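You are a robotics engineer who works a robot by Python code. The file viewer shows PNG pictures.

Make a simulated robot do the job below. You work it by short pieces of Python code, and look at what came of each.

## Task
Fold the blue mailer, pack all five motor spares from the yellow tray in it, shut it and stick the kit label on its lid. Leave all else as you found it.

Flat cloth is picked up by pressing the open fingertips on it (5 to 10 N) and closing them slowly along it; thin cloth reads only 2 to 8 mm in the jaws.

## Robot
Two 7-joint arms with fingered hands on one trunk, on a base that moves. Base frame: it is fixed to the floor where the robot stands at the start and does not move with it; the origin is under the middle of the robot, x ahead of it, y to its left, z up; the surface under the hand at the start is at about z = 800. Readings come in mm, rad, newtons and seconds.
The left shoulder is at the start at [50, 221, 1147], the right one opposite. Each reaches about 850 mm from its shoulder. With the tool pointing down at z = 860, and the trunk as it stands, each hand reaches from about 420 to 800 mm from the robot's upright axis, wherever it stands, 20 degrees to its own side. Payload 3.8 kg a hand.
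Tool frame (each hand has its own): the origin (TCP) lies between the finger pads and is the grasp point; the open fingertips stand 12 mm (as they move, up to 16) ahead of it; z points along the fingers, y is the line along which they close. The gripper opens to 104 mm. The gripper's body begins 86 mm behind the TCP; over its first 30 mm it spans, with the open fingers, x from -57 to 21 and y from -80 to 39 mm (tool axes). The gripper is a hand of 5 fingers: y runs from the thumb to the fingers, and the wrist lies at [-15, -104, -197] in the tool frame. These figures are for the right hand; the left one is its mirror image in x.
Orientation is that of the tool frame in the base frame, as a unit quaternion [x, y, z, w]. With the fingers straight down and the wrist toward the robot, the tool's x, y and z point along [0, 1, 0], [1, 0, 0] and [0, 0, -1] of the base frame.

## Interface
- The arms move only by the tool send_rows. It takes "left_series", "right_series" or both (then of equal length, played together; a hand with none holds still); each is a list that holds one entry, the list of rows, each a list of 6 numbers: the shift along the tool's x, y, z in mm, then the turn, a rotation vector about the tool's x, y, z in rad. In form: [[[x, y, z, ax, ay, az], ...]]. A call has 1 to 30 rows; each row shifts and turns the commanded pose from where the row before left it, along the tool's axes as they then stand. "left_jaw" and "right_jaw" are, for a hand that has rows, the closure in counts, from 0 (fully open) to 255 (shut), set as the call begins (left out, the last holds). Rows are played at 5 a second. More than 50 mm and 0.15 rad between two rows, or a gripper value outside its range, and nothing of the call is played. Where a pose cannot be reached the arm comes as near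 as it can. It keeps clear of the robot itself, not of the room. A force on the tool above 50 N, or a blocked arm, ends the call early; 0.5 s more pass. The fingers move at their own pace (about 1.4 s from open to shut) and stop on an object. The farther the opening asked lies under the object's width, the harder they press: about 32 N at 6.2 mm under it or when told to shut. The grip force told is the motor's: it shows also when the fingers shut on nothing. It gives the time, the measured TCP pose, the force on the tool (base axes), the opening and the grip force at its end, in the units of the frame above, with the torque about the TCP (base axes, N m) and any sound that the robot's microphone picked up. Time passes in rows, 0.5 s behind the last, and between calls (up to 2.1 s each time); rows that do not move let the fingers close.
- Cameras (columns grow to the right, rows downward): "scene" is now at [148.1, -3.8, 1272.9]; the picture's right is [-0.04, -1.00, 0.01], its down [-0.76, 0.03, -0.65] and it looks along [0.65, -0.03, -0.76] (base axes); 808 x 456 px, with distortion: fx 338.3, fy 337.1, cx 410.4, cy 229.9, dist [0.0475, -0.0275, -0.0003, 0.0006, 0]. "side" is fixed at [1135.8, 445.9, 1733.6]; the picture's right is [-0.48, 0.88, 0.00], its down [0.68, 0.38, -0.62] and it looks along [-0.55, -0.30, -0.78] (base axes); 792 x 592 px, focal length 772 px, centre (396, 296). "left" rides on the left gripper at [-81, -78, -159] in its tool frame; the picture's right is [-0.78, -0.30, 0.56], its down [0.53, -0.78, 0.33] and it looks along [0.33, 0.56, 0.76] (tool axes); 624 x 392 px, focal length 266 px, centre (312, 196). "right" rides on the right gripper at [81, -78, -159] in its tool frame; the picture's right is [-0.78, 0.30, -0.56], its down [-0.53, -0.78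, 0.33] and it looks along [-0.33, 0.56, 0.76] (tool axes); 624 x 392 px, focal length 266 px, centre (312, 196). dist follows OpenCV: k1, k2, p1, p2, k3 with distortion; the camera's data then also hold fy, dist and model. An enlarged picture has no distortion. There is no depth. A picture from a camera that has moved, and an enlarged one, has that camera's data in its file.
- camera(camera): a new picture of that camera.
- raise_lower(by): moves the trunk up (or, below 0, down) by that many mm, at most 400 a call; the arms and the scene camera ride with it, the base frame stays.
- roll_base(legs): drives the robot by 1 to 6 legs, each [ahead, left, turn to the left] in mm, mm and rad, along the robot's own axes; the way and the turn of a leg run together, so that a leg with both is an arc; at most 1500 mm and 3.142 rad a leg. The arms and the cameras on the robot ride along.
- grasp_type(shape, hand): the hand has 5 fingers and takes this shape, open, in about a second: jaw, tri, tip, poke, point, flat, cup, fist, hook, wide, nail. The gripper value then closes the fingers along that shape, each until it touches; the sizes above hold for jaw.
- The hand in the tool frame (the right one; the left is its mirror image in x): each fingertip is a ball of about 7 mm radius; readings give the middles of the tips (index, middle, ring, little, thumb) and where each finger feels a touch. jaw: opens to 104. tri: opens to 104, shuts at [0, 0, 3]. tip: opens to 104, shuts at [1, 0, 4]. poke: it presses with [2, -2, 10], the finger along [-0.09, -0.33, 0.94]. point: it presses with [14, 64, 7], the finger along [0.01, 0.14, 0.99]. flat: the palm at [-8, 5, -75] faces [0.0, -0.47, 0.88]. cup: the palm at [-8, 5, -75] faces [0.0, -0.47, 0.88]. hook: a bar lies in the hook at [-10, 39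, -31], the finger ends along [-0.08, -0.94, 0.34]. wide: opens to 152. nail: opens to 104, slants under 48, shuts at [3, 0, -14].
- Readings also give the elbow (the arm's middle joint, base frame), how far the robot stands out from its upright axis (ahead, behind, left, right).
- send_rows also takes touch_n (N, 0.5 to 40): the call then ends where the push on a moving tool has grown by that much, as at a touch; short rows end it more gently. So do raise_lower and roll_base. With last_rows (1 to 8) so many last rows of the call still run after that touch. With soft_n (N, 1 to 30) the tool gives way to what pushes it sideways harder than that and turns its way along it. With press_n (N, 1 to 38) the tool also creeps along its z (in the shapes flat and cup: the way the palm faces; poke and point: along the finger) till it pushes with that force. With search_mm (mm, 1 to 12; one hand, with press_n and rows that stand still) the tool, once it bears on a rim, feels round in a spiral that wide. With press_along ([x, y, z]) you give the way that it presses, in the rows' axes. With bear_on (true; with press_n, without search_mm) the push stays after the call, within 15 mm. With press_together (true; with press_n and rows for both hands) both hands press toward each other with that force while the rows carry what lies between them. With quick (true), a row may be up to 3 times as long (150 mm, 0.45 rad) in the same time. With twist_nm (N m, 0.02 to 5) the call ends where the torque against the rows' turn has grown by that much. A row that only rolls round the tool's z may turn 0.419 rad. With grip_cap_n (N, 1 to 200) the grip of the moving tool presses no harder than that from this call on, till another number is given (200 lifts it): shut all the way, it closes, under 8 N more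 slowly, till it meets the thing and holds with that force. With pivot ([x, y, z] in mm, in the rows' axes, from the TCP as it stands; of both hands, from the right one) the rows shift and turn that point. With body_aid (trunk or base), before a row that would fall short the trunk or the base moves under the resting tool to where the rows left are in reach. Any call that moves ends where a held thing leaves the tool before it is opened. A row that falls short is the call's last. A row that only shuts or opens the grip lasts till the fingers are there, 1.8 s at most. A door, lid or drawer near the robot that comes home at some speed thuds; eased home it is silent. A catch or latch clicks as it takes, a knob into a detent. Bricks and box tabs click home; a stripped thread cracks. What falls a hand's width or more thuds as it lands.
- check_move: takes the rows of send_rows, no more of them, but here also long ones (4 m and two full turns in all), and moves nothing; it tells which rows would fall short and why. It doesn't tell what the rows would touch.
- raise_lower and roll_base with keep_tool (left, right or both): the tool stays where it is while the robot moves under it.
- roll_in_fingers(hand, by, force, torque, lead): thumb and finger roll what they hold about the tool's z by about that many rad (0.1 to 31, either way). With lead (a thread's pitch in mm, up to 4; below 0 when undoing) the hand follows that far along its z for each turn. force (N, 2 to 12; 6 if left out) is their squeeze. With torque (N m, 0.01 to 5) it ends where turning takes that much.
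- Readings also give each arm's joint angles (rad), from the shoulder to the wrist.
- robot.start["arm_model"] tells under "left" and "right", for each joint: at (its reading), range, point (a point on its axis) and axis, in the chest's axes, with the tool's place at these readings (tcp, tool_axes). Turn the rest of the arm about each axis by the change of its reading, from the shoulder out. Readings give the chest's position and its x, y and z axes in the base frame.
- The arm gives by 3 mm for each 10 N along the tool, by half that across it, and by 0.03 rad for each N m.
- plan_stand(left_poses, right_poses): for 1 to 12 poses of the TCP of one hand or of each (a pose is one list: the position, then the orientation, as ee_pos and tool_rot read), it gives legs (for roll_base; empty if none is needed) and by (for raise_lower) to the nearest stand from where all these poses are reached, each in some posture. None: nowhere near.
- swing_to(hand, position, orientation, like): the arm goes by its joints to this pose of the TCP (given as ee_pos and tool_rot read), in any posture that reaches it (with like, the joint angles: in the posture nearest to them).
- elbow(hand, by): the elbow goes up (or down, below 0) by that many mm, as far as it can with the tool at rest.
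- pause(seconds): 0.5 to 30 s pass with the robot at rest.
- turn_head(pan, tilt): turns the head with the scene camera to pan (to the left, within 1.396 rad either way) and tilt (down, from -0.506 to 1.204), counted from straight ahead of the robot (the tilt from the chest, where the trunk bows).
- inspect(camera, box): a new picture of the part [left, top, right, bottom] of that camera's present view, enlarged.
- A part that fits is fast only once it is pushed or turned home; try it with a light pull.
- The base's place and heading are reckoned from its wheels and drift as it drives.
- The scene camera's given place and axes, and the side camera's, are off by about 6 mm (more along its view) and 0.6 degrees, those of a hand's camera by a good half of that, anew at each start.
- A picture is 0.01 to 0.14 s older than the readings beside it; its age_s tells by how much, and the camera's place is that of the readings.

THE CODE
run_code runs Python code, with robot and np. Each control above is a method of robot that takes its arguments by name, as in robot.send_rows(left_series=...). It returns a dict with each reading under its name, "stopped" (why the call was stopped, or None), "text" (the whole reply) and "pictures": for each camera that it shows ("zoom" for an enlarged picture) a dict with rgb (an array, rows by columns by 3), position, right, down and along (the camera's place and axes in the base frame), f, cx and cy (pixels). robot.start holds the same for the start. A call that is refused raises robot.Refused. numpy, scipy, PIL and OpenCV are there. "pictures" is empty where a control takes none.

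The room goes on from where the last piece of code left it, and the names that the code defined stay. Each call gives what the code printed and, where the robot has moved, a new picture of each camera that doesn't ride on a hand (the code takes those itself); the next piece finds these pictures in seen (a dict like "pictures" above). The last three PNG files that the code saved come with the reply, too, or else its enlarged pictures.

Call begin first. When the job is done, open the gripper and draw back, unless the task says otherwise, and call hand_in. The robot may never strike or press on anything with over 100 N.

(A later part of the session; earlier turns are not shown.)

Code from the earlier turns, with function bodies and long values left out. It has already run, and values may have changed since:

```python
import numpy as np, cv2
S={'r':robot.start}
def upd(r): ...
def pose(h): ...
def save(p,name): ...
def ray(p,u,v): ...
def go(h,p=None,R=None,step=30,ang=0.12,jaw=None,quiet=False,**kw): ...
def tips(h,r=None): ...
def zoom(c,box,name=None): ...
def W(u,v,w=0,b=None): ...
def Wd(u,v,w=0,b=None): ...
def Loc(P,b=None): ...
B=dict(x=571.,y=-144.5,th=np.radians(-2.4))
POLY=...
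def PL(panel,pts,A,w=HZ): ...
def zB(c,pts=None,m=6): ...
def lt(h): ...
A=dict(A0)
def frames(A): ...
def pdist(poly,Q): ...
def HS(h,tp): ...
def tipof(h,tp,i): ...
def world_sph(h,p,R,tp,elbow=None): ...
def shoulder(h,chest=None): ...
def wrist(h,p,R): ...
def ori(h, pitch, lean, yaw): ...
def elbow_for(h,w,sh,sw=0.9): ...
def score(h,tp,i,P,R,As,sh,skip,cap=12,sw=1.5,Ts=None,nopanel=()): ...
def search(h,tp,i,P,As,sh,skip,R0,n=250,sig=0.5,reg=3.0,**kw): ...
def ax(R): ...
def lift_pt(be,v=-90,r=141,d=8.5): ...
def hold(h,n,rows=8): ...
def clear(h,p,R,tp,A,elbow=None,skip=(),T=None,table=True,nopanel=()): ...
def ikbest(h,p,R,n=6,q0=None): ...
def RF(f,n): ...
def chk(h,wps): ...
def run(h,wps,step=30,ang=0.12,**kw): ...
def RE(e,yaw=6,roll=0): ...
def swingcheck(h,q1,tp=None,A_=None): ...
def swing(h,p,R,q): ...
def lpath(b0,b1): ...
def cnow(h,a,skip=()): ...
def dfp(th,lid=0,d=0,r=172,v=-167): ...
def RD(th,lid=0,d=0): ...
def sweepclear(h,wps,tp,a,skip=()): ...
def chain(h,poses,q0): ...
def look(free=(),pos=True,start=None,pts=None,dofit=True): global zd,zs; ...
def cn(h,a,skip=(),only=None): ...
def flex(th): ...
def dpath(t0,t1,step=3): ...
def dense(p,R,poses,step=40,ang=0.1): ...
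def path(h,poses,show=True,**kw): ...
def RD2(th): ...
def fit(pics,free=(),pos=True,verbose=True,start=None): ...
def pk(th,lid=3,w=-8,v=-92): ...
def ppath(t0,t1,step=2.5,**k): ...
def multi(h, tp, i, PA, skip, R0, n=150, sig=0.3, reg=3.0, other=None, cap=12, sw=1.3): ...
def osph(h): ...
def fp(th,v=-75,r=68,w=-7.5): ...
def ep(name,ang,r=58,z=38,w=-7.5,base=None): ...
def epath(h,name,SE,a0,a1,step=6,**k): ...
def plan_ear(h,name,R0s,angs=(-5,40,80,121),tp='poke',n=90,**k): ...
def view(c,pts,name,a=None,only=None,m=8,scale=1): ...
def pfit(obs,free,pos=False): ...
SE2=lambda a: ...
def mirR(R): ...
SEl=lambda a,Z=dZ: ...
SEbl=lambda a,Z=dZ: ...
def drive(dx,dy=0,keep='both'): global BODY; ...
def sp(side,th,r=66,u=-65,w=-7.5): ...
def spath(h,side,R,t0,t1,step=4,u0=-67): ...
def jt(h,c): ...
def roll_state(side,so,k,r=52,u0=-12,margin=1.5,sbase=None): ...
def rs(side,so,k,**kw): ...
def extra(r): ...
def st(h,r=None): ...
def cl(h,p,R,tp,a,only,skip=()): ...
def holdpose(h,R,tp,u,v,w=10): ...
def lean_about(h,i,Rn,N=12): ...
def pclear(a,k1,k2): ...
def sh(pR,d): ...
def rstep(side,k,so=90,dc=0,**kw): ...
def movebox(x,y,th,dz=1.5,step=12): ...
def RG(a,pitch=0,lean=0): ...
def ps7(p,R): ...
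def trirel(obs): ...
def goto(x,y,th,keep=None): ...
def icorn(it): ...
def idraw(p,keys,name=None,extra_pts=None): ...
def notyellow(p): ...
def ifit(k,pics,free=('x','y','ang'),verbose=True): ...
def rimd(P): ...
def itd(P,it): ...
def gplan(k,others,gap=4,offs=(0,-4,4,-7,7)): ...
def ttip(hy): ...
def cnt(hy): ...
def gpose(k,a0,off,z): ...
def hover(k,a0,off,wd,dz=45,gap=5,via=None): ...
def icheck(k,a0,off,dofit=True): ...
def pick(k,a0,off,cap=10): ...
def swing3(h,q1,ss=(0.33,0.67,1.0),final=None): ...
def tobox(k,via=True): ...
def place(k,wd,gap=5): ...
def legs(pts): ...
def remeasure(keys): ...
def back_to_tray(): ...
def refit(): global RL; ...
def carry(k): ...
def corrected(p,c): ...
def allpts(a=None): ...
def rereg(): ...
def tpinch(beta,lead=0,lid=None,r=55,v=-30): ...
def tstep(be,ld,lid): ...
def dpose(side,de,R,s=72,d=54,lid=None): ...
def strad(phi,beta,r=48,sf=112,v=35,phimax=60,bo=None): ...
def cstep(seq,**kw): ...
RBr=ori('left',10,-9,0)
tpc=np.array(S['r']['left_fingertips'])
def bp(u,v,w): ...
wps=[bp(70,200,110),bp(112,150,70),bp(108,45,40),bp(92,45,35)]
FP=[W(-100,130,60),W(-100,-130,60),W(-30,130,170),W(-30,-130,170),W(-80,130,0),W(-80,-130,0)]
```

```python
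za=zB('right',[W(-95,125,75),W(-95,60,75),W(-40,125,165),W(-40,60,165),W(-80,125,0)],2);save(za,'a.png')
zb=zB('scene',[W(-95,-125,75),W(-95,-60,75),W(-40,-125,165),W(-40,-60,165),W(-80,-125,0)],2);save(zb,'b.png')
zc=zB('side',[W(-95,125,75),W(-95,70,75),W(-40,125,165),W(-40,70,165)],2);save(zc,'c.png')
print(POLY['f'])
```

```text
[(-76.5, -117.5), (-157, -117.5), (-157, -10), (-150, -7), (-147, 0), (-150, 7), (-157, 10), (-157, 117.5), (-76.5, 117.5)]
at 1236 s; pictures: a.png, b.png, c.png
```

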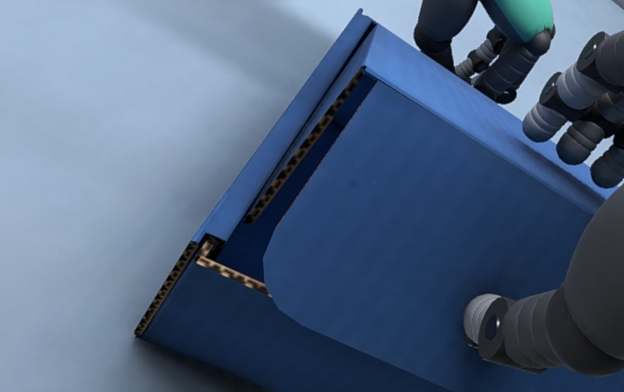

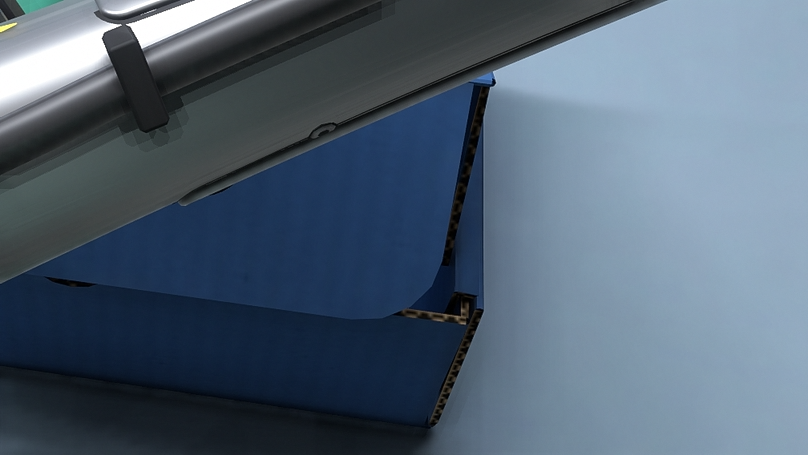

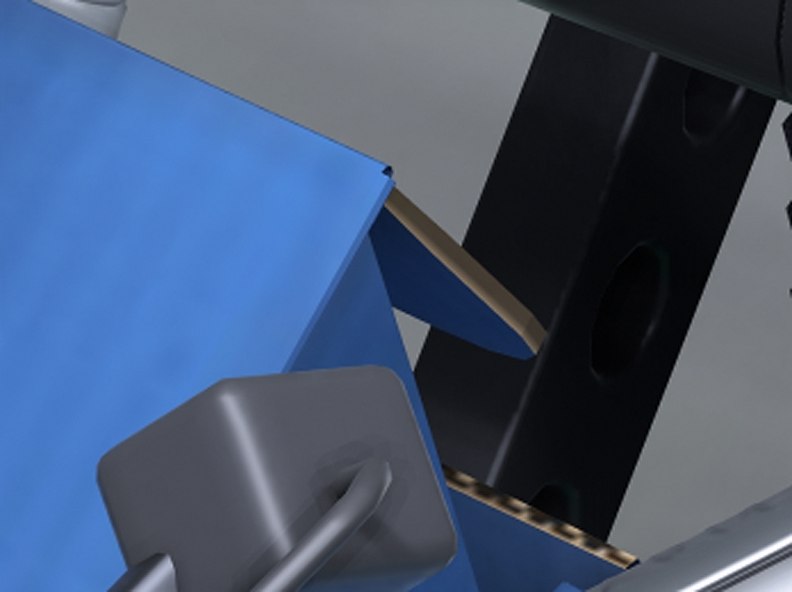

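```python
def ray2(p,uv):
    o,d=ray(p,*uv);o=Loc(o);d=Loc(W(0,0,0)+d);return o[[0,2]],d[[0,2]]/np.linalg.norm(d[[0,2]])
def sec(obs):
    M=np.zeros((2,2));b=np.zeros(2)
    for p,uv in obs:
        o,d=ray2(p,uv);Q=np.eye(2)-np.outer(d,d);M+=Q;b+=Q@o
    return np.linalg.solve(M,b).round(1)
print('tip',sec([(zc,(410,314)),(zc,(490,348)),(za,(320,334)),(za,(420,379))]),sec([(zc,(410,314)),(zb,(250,305))]))
print('wall top',sec([(zc,(450,476)),(zc,(620,554)),(za,(205,262)),(za,(265,289))]),sec([(zc,(450,476)),(zb,(440,318))]))
print('tuck hinge',sec([(zc,(387,172)),(za,(364,69))]))
print([ray2(*o)[1].round(2) for o in((zc,(410,314)),(za,(320,334)),(zb,(250,305)))])
a=dict(A);print(PL('tuck',[(382.5,0),(307.5,0)],a)[:,[0,2]].round(1),PL('f',[(-157,50)],a)[:,[0,2]].round(1))
```

```text
tip [-89.7  93.7] [-90.1  93. ]
wall top [-78.4  83.6] [-79.2  82.5]
tuck hinge [-50.4 159.9]
[array([-0.65, -0.76]), array([ 0.45, -0.89]), array([ 0.5 , -0.87])]
[[-84.7  97. ]
 [-47.2 161.9]] [[-80.7  81.9]]
at 1236 s; pictures: none, as the robot has not moved
```

```python
def nudge(h,du,dw,dv=0,n=2,**kw):
    p,R=pose(h);row=list(R.inv().apply(Wd(du,dv,dw))/n)+[0,0,0]
    r=upd(robot.send_rows(**{h+'_series':[[[float(x) for x in row]]*n]},**kw));extra(r);st(h);return r
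def shots():
    global za,zc
    za=zB('right',[W(-95,125,75),W(-95,60,75),W(-40,125,165),W(-40,60,165),W(-80,125,0)],2);save(za,'a.png')
    zc=zB('side',[W(-95,125,75),W(-95,70,75),W(-40,125,165),W(-40,70,165)],2);save(zc,'c.png')
nudge('right',7,-3.2,n=3);st('left');lt('right');shots()
```

```text
right [-36.8  33.4 134.4] F [-3.3, -0.2, 1.3] w 58.2 g 0.0 [4]  []
left [95.4 49.3 38.5] F [2.3, -0.7, 0.4] w 0.0 g 30.7 []  []
right tips [[-1.7, 38.8, 143.2], [-0.9, 21.5, 142.8], [-4.3, 7.1, 145.1], [-7.6, -8.5, 156.6], [-71.3, 33.0, 118.6]] touch [None, None, None, None, [-65.0, 33.0, 116.8]]
at 1238 s; pictures: scene, side, a.png, c.png
```

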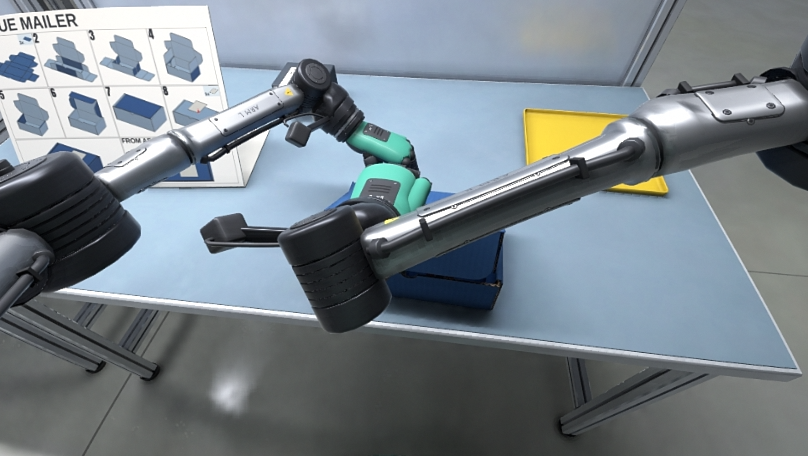

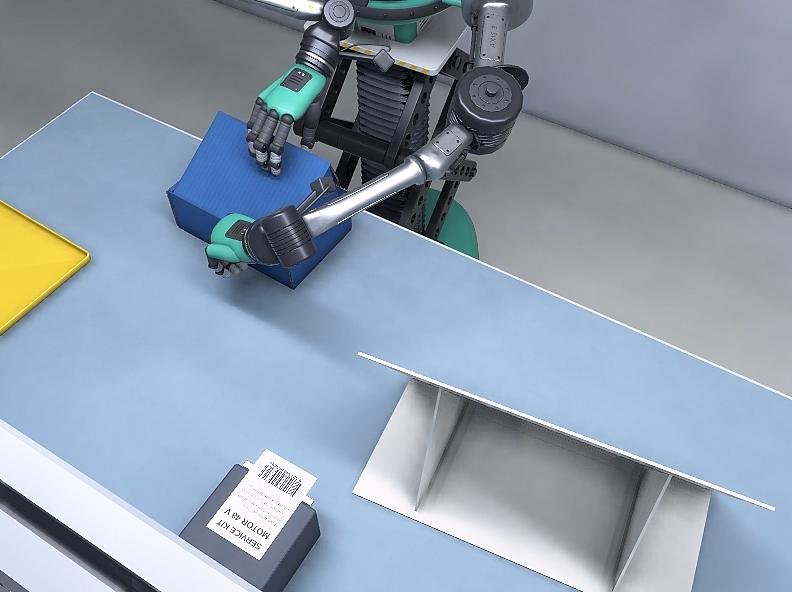

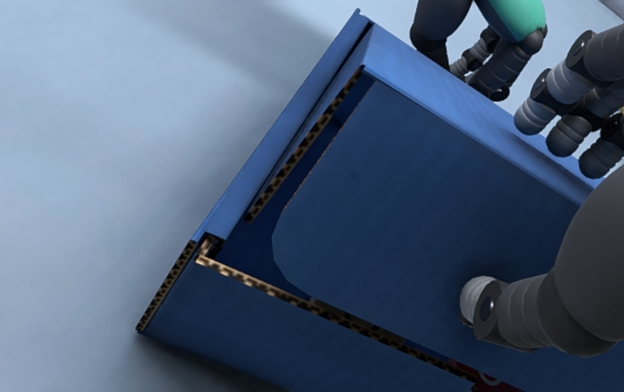

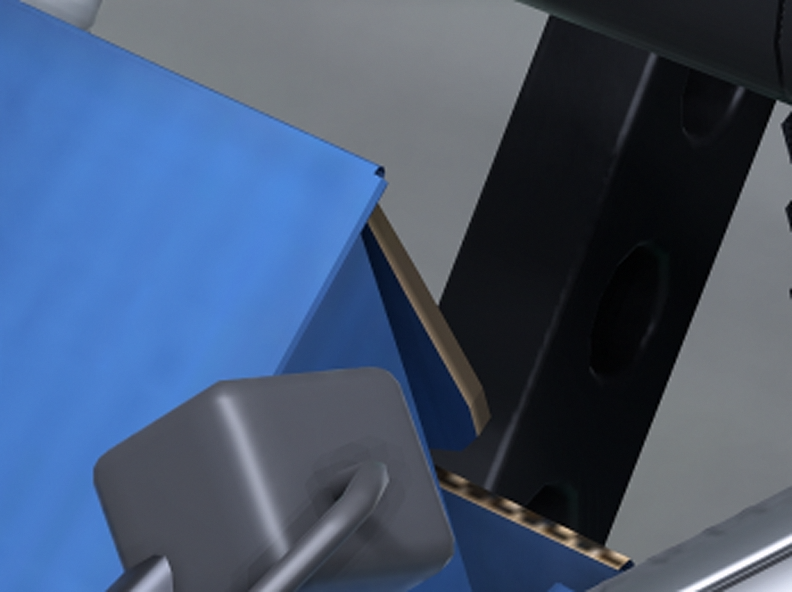

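```python
import inspect as _i
print(B, A)
shots()
```

```text
{'x': 462.2, 'y': -170.3, 'th': np.float64(-0.07381317007977319)} {'f': 87, 'b': 87.5, 'efl': 90, 'efr': 90, 'ebl': 90, 'ebr': 90, 'sl': 90, 'sr': 90, 'tl': 90, 'tr': 90, 'il': 90, 'ir': 90, 'lid': 60.5, 'dl': np.float64(88.6), 'dr': np.float64(88.0), 'tuck': 92, 'beta': 0}
at 1238 s; pictures: a.png, c.png
```

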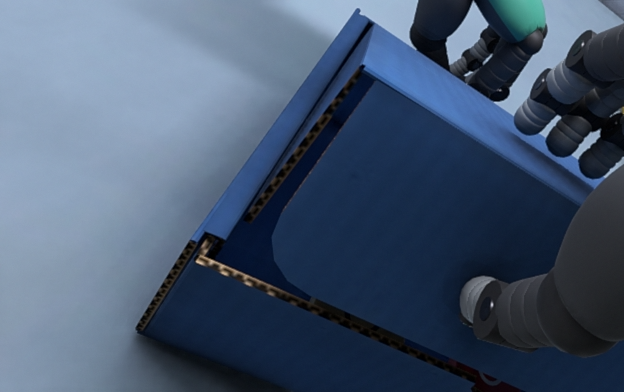

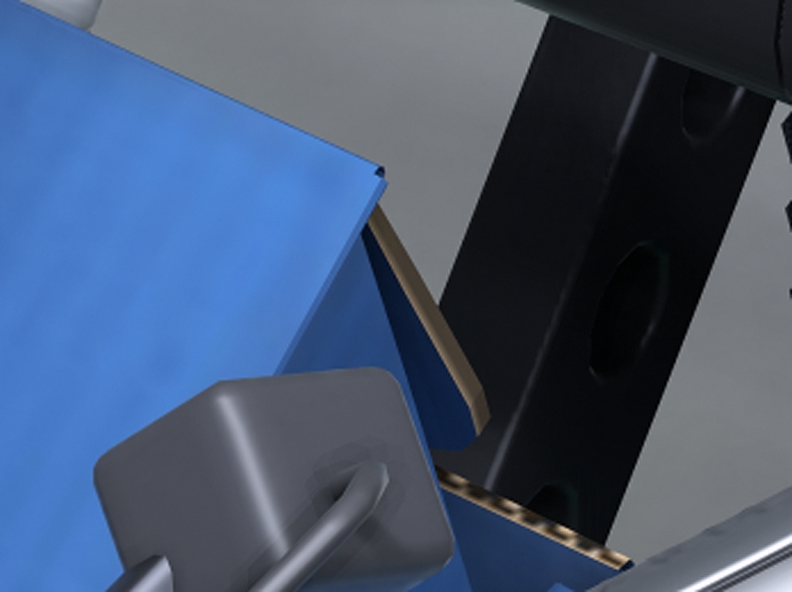

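```python
r=nudge('right',3,-0.8); shots()
zd=zB('right',[W(-90,110,75),W(-90,-60,75),W(-60,110,100),W(-60,-60,100)],2);save(zd,'b.png')
```

```text
right [-35.3  34.2 133.9] F [-3.4, 1.7, 2.5] w 57.3 g 0.0 [4]  []
at 1238 s; pictures: scene, side, a.png, c.png, b.png
```

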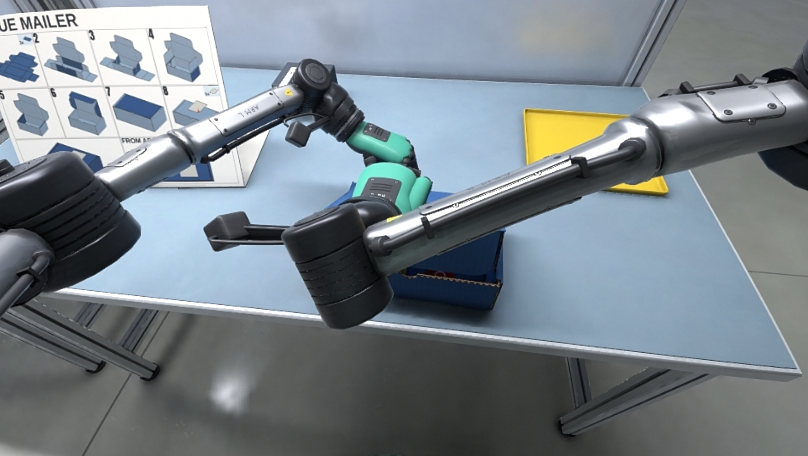

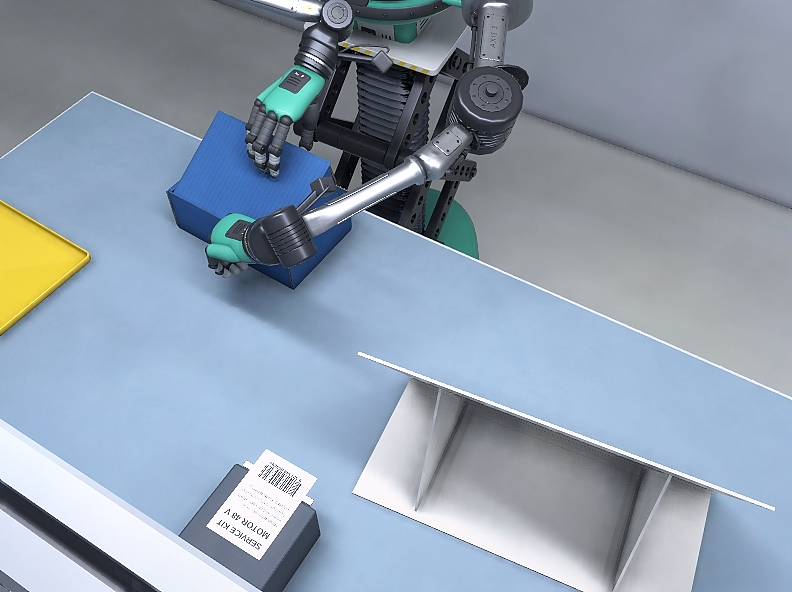

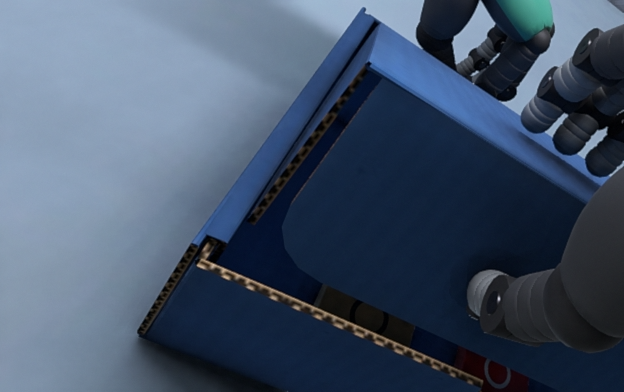

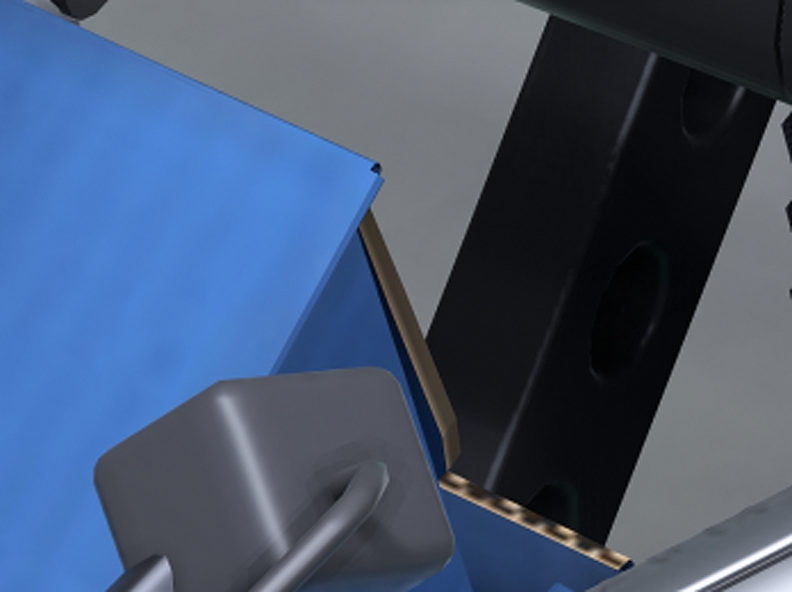

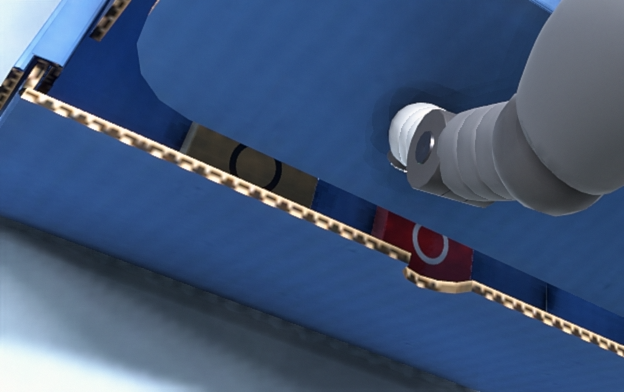

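```python
from scipy.spatial.transform import Rotation as Rot
def hinge(deg,h='right',n=3,rot=True,**kw):
    p,R=pose(h);c=W(81,0,82.5);axv=Wd(0,1,0);ps=[]
    for k in range(1,n+1):
        Q=Rot.from_rotvec(-np.radians(deg)*k/n*np.array(axv))
        ps.append((c+Q.apply(p-c),Q*R if rot else R))
    print('to',Loc(ps[-1][0]).round(1))
    r=path(h,ps,show=False,**kw);st(h);lt(h);return r
p,R=pose('right');print(Loc(p))
r=hinge(4.5);shots()
zd=zB('right',[W(-90,110,75),W(-90,-60,75),W(-60,110,100),W(-60,-60,100)],2);save(zd,'b.png')
```

```text
[-35.31744348  34.18856806 133.9       ]
to [-39.   34.2 124.6]
right [-37.   34.4 125.1] F [-3.6, 2.0, 2.2] w 56.9 g 0.0 [4]  []
right tips [[-2.7, 39.9, 136.5], [-1.9, 22.6, 136.2], [-5.5, 8.2, 138.3], [-9.6, -7.4, 149.5], [-68.5, 33.9, 108.5]] touch [None, None, None, None, [-63.3, 34.4, 107.1]]
at 1240 s; pictures: scene, side, a.png, c.png, b.png
```

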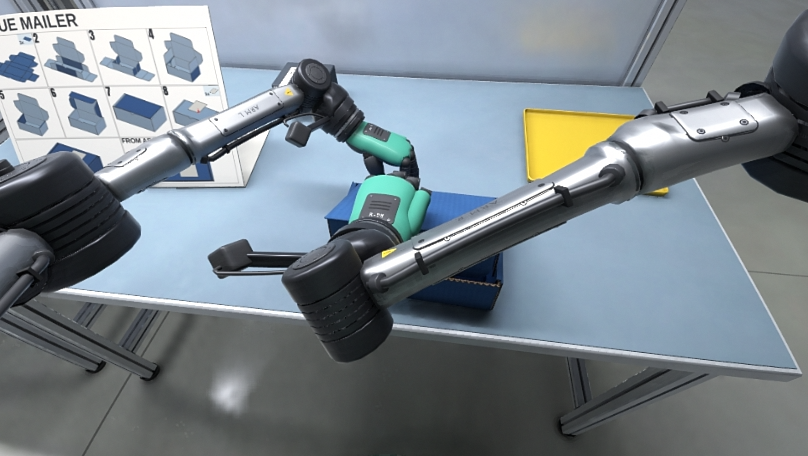

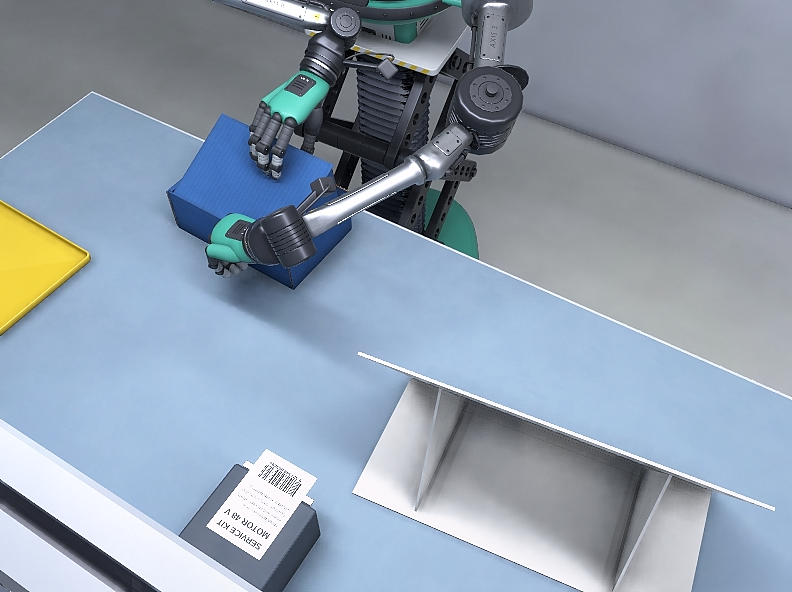

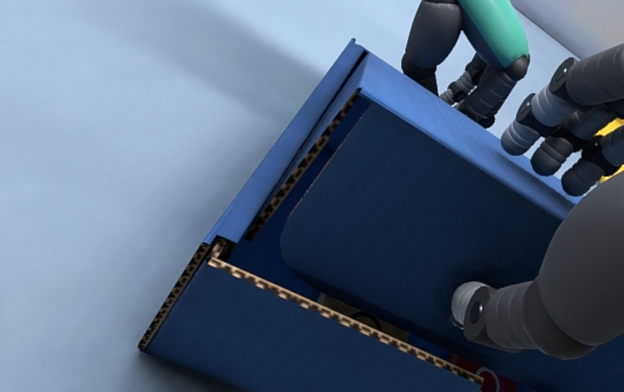

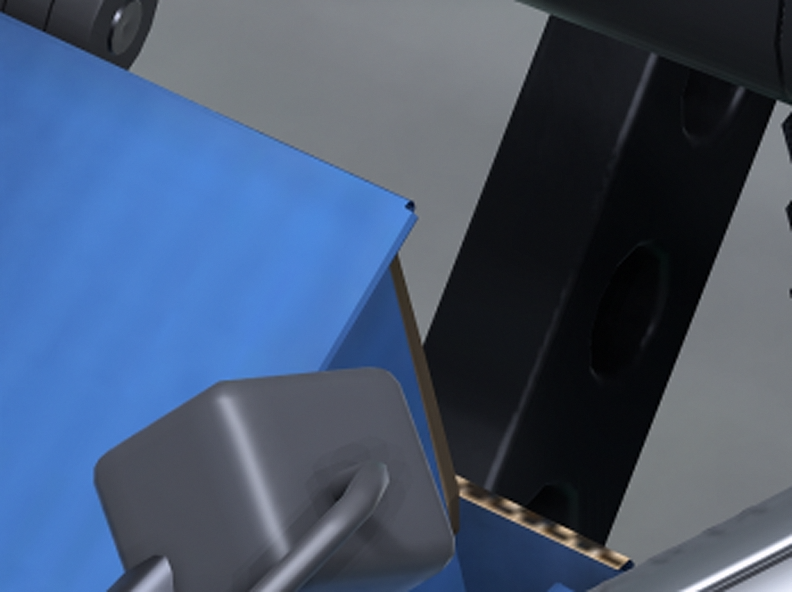

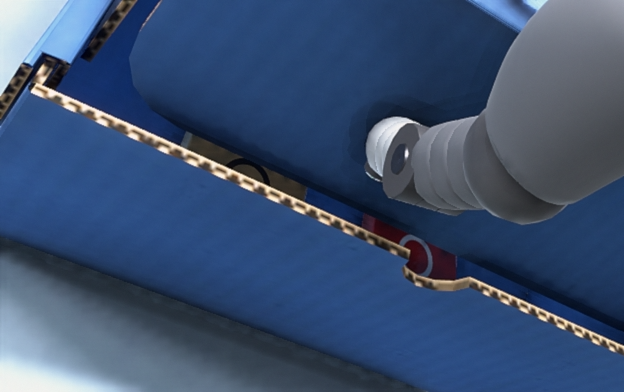

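```python
r=hinge(3.5);r=nudge('right',-2,0);lt('right');shots()
zd=zB('right',[W(-90,110,75),W(-90,-60,75),W(-60,110,100),W(-60,-60,100)],2);save(zd,'b.png')
```

```text
to [-39.4  34.4 117.8]
right [-39.7  35.6 118.4] F [-2.6, -0.3, 1.2] w 57.5 g 0.1 [4]  []
right tips [[-6.3, 41.1, 132.1], [-5.4, 23.8, 131.7], [-9.0, 9.4, 133.5], [-13.8, -6.2, 144.3], [-70.0, 35.1, 99.7]] touch [None, None, None, None, [-63.6, 35.7, 97.3]]
right [-41.2  34.8 118. ] F [-2.7, 0.8, 1.9] w 57.5 g 0.1 [4]  []
right tips [[-7.7, 40.3, 131.7], [-6.8, 23.0, 131.3], [-10.4, 8.6, 133.1], [-15.3, -7.1, 143.9], [-71.5, 34.3, 99.3]] touch [None, None, None, None, [-65.8, 34.3, 96.8]]
at 1241 s; pictures: scene, side, a.png, c.png, b.png
```

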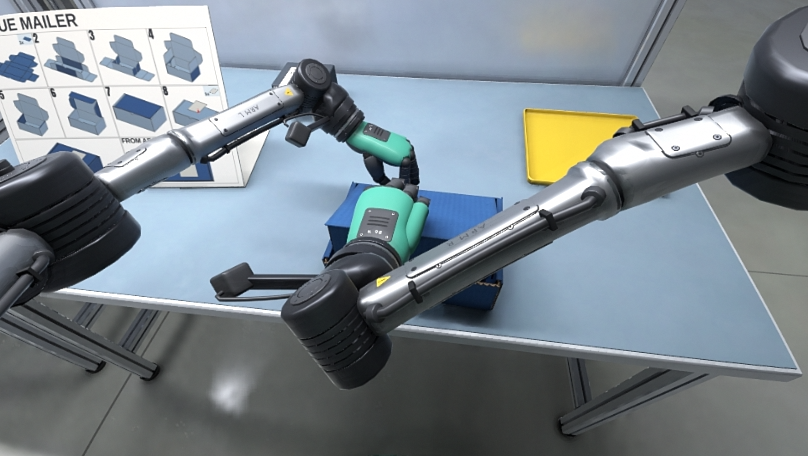

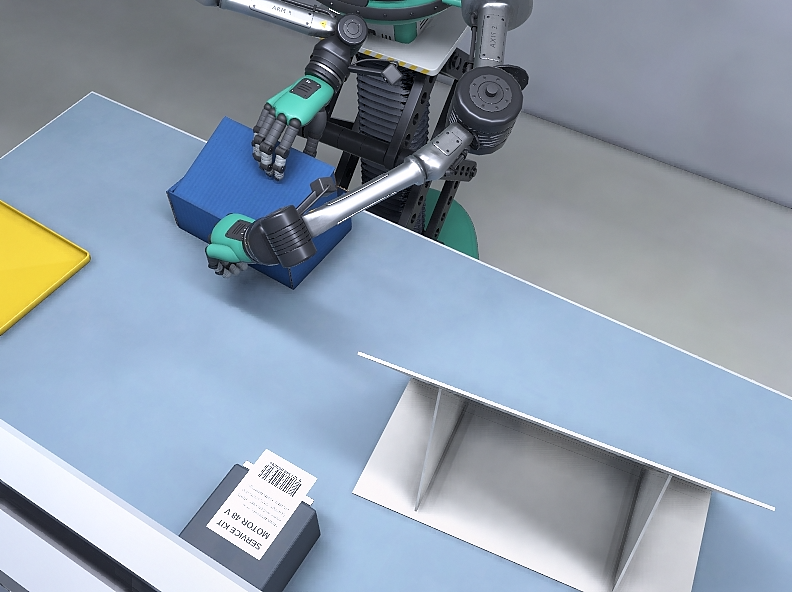

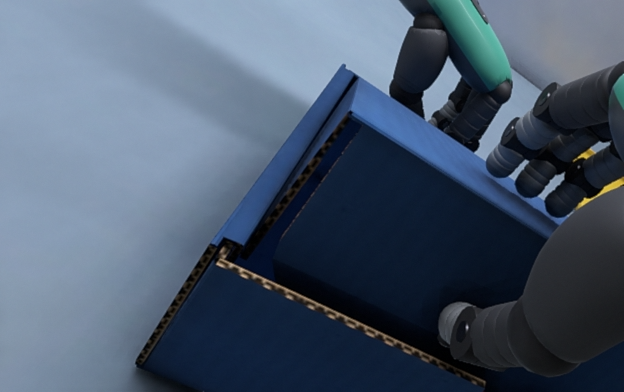

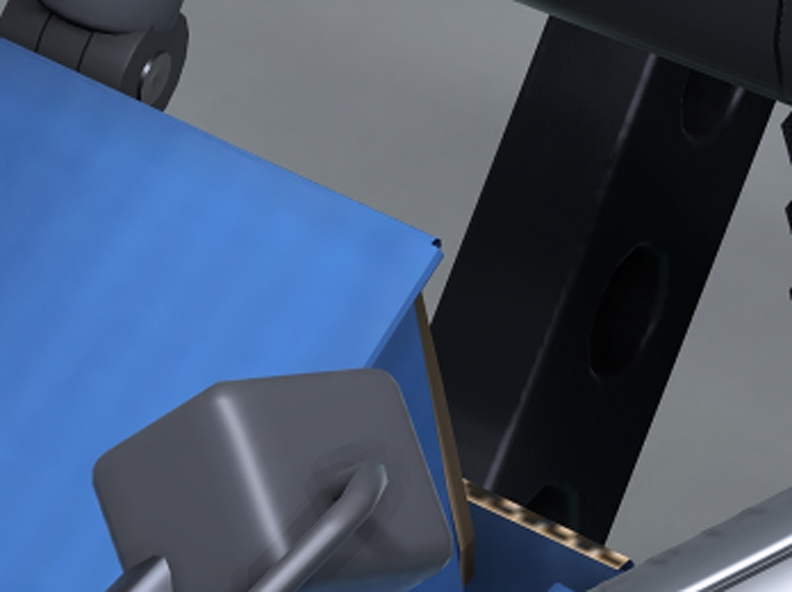

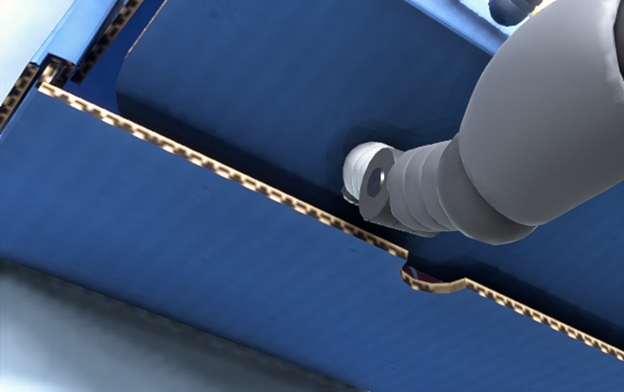

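```python
p,R=pose('right');tpw=np.array(tips('right'));print(tpw.round(1))
tpl=R.inv().apply(tpw-p);print(tpl.round(1))
yl=Loc(p+100*R.apply([0,1,0]))-Loc(p);ya=np.degrees(np.arctan2(yl[2],yl[0]));print(yl,ya)
R0c=R;ya0=ya;Fm=tpl[1].copy();v0=Loc(tpw[1])[1];print(Loc(tpw[1]))
def fp(phi,yang,s=99,off=8.5):
    f=np.radians(phi);u=81-s*np.cos(f)+off*np.sin(f);w=82.5+s*np.sin(f)+off*np.cos(f)
    Q=Rot.from_rotvec(np.radians(ya0-yang)*np.array(Wd(0,1,0)));Rn=Q*R0c
    return W(u,v0,w)-Rn.apply(Fm),Rn
for a in [(24,27),(23,22),(22,15),(19,5),(15,-5),(10,-10),(0,-10)]:
    q,Rn=fp(*a);print(a,[Loc(q+Rn.apply(t)).round(1).tolist() for t in tpl[[0,1,2,4]]])
```

```text
[[ 457.5 -129.5  931.7]
 [ 457.1 -146.8  931.3]
 [ 452.4 -161.   933.1]
 [ 446.5 -176.2  943.9]
 [ 393.4 -130.8  899.3]]
[[  5.5  36.    3.3]
 [-11.8  36.6   4. ]
 [-26.2  34.2   0.6]
 [-41.8  34.9 -11.3]
 [ -0.4 -35.5   2.6]]
[88.7693256   0.11999675 46.04337556] 27.415121894071486
[ -6.80334417  23.02298052 131.25324797]
(24, 27) [[-6.9, 40.3, 131.0], [-6.0, 23.0, 130.5], [-9.6, 8.6, 132.4], [-70.9, 34.3, 99.1]]
(23, 22) [[-7.7, 40.3, 129.5], [-6.8, 23.0, 129.0], [-10.3, 8.6, 131.2], [-74.2, 34.3, 103.3]]
(22, 15) [[-8.4, 40.3, 128.1], [-7.6, 23.0, 127.5], [-10.8, 8.6, 130.1], [-77.6, 34.3, 110.2]]
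(19, 5) [[-10.5, 40.3, 123.5], [-9.8, 23.0, 122.8], [-12.5, 8.6, 125.9], [-81.8, 34.3, 117.9]]
(15, -5) [[-13.0, 40.3, 117.2], [-12.4, 23.0, 116.3], [-14.5, 8.6, 119.9], [-84.1, 34.3, 124.1]]
(10, -10) [[-15.5, 40.3, 108.9], [-15.0, 23.0, 108.1], [-16.8, 8.6, 111.8], [-85.8, 34.3, 122.0]]
(0, -10) [[-18.5, 40.3, 91.9], [-18.0, 23.0, 91.0], [-19.8, 8.6, 94.7], [-88.8, 34.3, 105.0]]
at 1241 s; pictures: none, as the robot has not moved
```

```python
r=path('right',[fp(23,25),fp(22,21),fp(21,14),fp(19,5)],show=False,touch_n=8);print(r['stopped']);st('right');lt('right');st('left');shots()
```

```text
None
right [-43.9  34.6 123.2] F [1.4, -0.4, 2.8] w 58.5 g 0.1 [1]  []
right tips [[-6.4, 39.8, 122.5], [-5.5, 23.3, 123.1], [-9.9, 8.2, 125.7], [-10.3, -7.4, 137.6], [-79.0, 34.3, 117.5]] touch [None, [-6.5, 22.9, 114.5], None, None, None]
left [95.3 49.2 38.2] F [0.8, 0.1, -0.1] w 0.0 g 29.9 []  []
at 1243 s; pictures: scene, side, a.png, c.png
```

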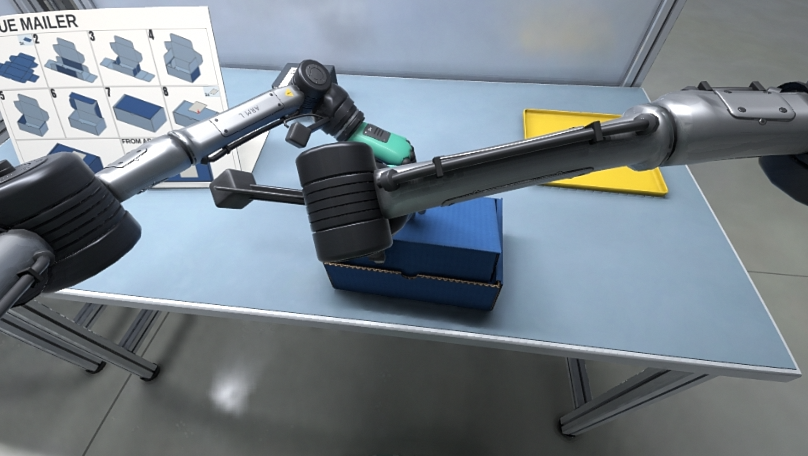

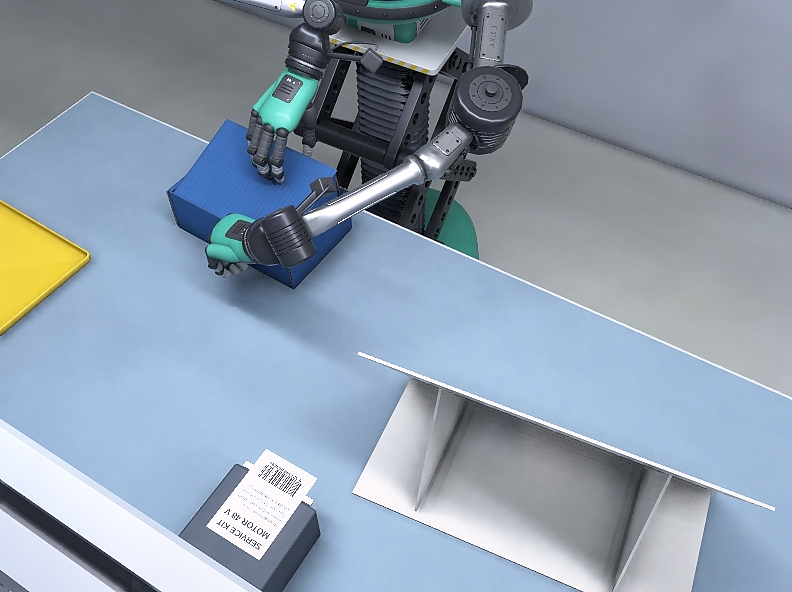

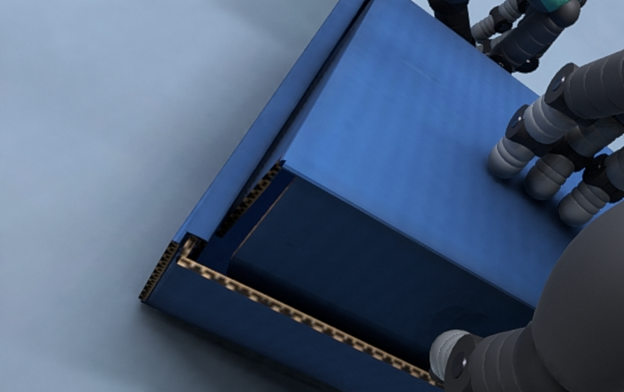

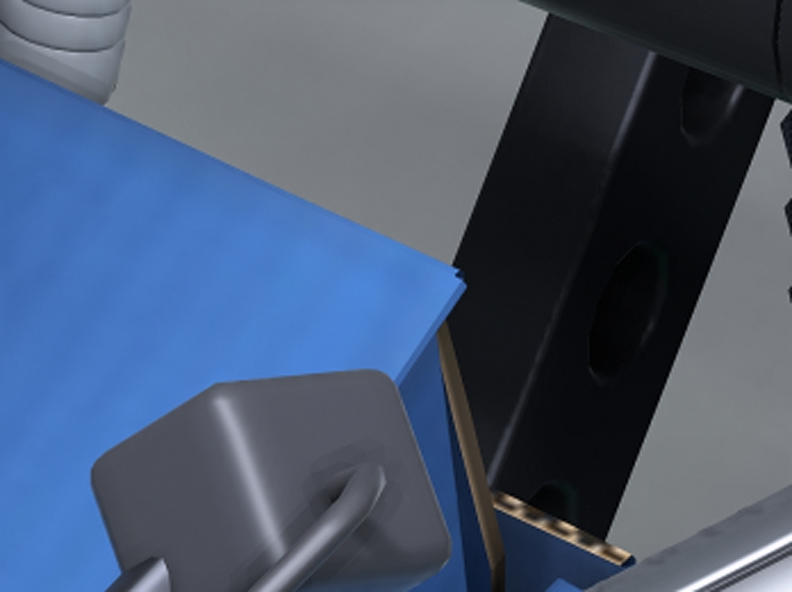

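```python
r=path('right',[fp(15,-3),fp(11,-8),fp(8,-10),fp(6,-10)],show=False,touch_n=8);print(r['stopped']);st('right');lt('right');st('left');shots()
zd=zB('scene',[W(-95,130,0),W(-95,-130,0),W(90,130,100),W(90,-130,100)],2);save(zd,'b.png')
```

```text
None
right [-52.4  34.3 112.3] F [1.0, 0.3, 1.5] w 57.3 g 0.0 [0]  []
right tips [[-16.4, 40.1, 102.1], [-19.4, 23.6, 103.4], [-18.6, 8.3, 105.8], [-15.8, -7.3, 117.3], [-89.7, 33.7, 114.7]] touch [[-14.5, 44.2, 93.5], None, None, None, None]
left [95.3 49.3 38.3] F [0.2, 0.4, -0.3] w 0.0 g 29.9 []  []
at 1244 s; pictures: scene, side, a.png, c.png, b.png
```

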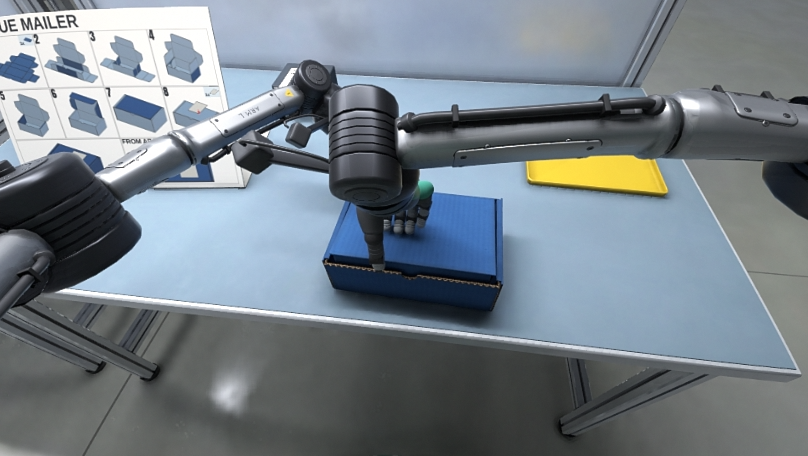

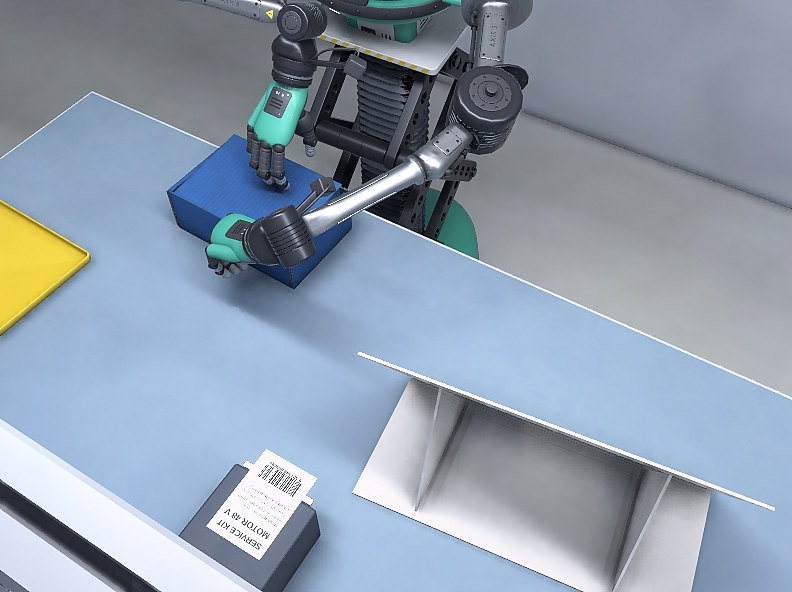

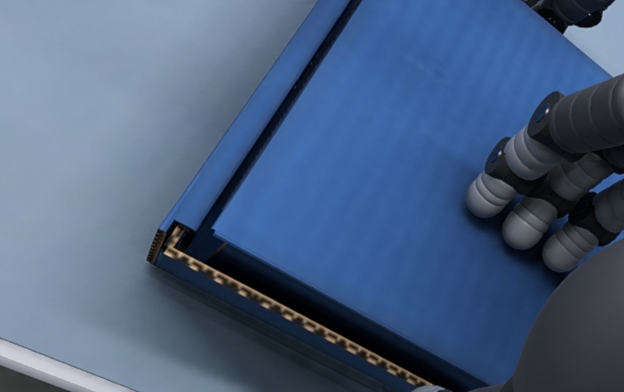

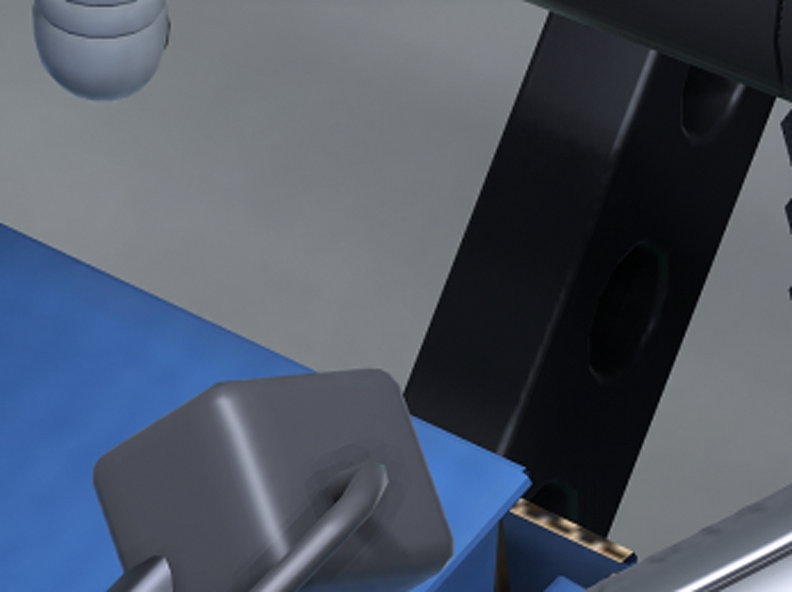

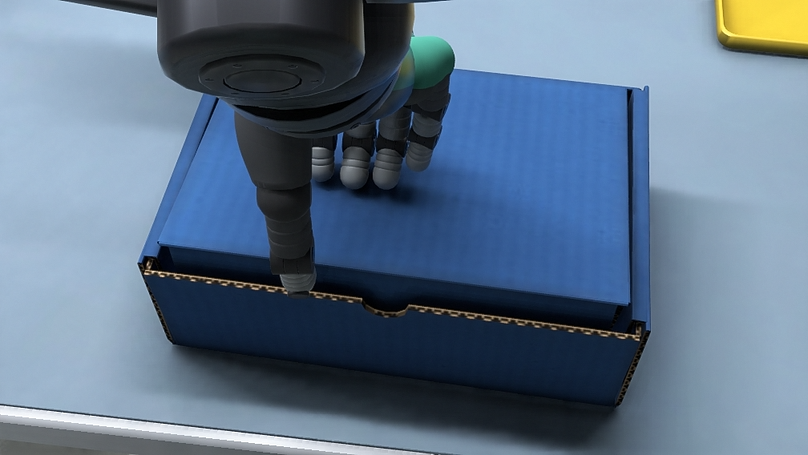

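```python
r=nudge('right',-1,-16,n=8,touch_n=7);print(r['stopped']);lt('right');print(r['text'][-600:]);shots()
zd=zB('scene',[W(-95,130,0),W(-95,-130,0),W(90,130,100),W(90,-130,100)],2);save(zd,'b.png')
```

```text
> stopped in row 8 (right hand): the force on the tool changed by as much as was asked; the commanded pose now lies on the row's line, as far along as the tool got
right [-53.4  34.1  99.3] F [-1.2, -1.3, 2.8] w 58.0 g 0.0 [0] stopped in row 8 (right hand): the force on the tool changed by as much as was asked; the commanded pose now lies on the row's line, as far along as the tool got []
stopped in row 8 (right hand): the force on the tool changed by as much as was asked; the commanded pose now lies on the row's line, as far along as the tool got
right tips [[-18.2, 39.9, 90.1], [-17.7, 23.2, 89.2], [-19.6, 8.1, 92.9], [-16.9, -7.6, 104.4], [-90.7, 33.5, 101.4]] touch [[-17.4, 44.3, 81.8], None, None, None, None]
81, 0.264, -1.641, 1.946, 1.04, -1.597, 1.775]
right_elbow: [350.0, -471.9, 1133.3]
right joints allow a turn about the tool's z of: [1.92, -4.189]
trunk travel left (down, up): [-223.0, 233.0]
robot x, y, heading: [10.9, -207.1, 0.015]
stands out: [657.0, 360.0, 406.0, 327.0]
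chest position: [17.9, -205.0, 1150.5]
chest axes: [[0.9896, 0.011, -0.1432], [-0.0111, 0.9999, 0.0001], [0.1432, 0.0015, 0.9897]]
head pan, tilt: [0.101, 0.75]
stopped in row 8 (right hand): the force on the tool changed by as much as was asked; the commanded pose now lies on the row's line, as far along as the tool got
at 1247 s; pictures: scene, side, a.png, c.png, b.png
```

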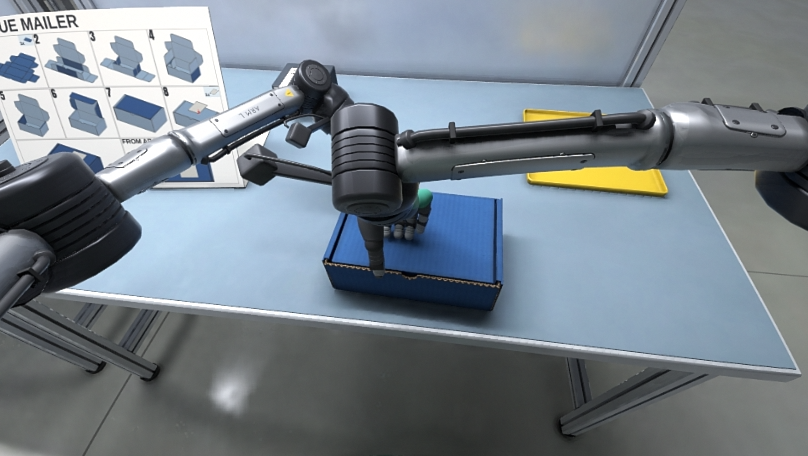

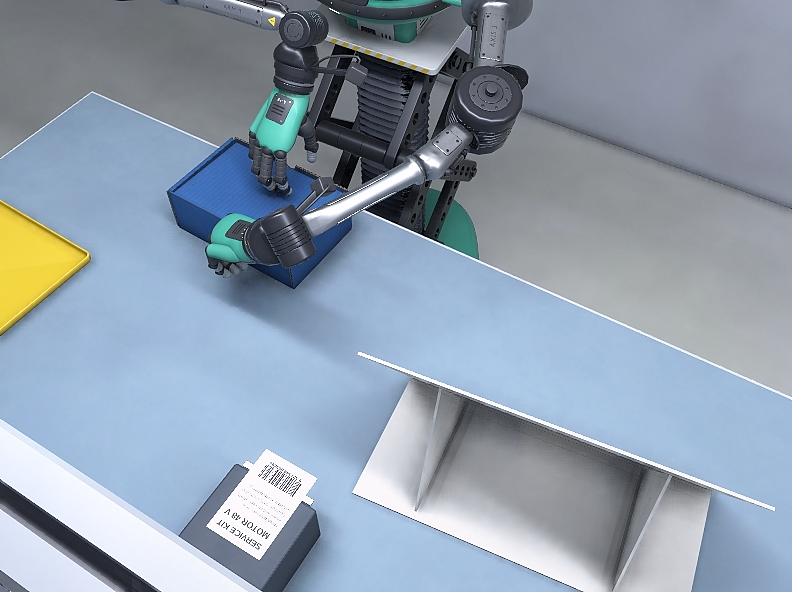

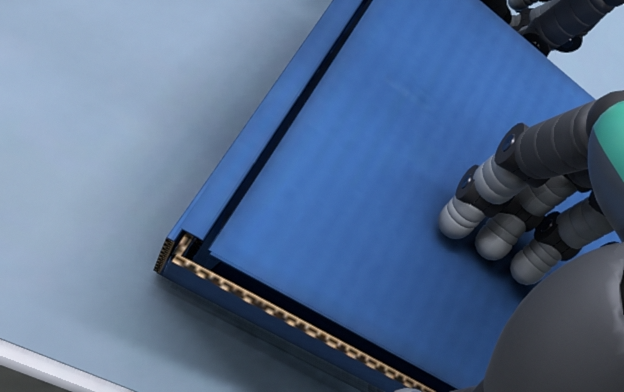

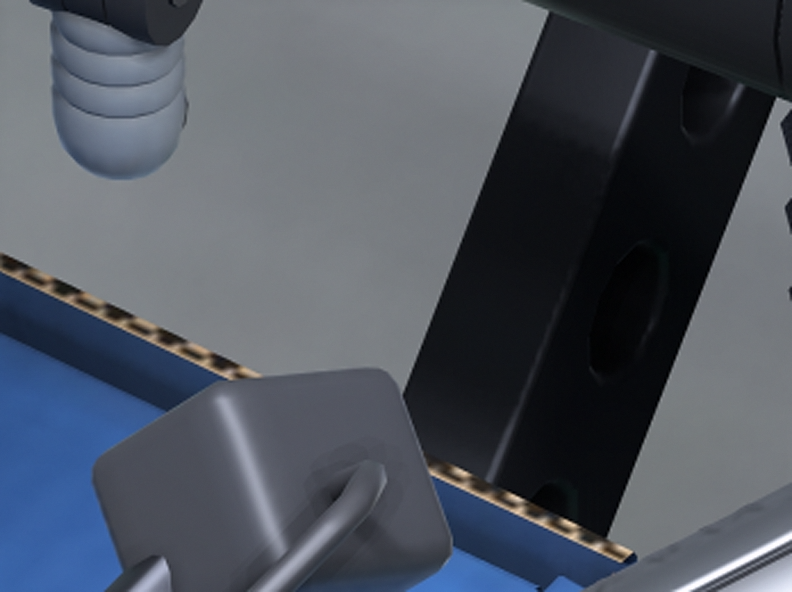

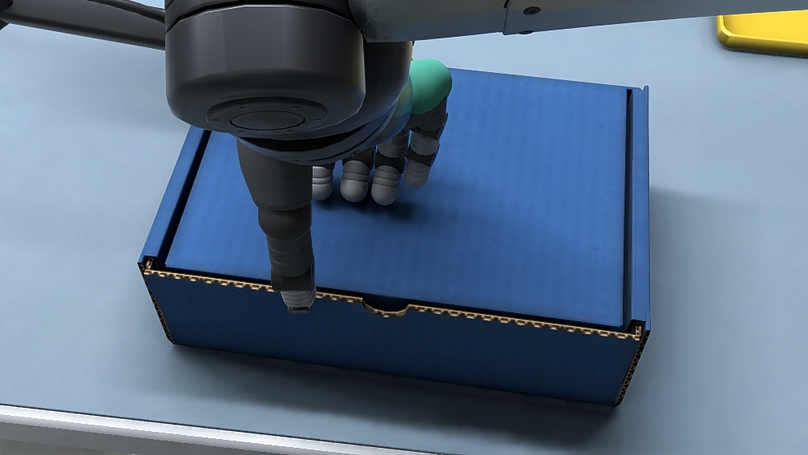

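```python
r=nudge('right',0,6,n=4);r=upd(robot.pause(seconds=2));lt('right');st('right');shots()
zd=zB('scene',[W(-95,130,0),W(-95,-130,0),W(90,130,100),W(90,-130,100)],2);save(zd,'b.png')
```

```text
right [-53.8  35.  104.8] F [0.2, 0.5, -0.1] w 58.7 g 0.0 []  []
right tips [[-18.8, 41.0, 95.3], [-18.2, 24.3, 94.5], [-17.0, 8.3, 98.0], [-12.5, -6.8, 109.7], [-91.2, 34.5, 107.2]] touch None
right [-53.8  35.1 104.8] F [0.6, -0.4, -0.5] w 58.8 g 0.1 []  []
at 1250 s; pictures: scene, side, a.png, c.png, b.png
```

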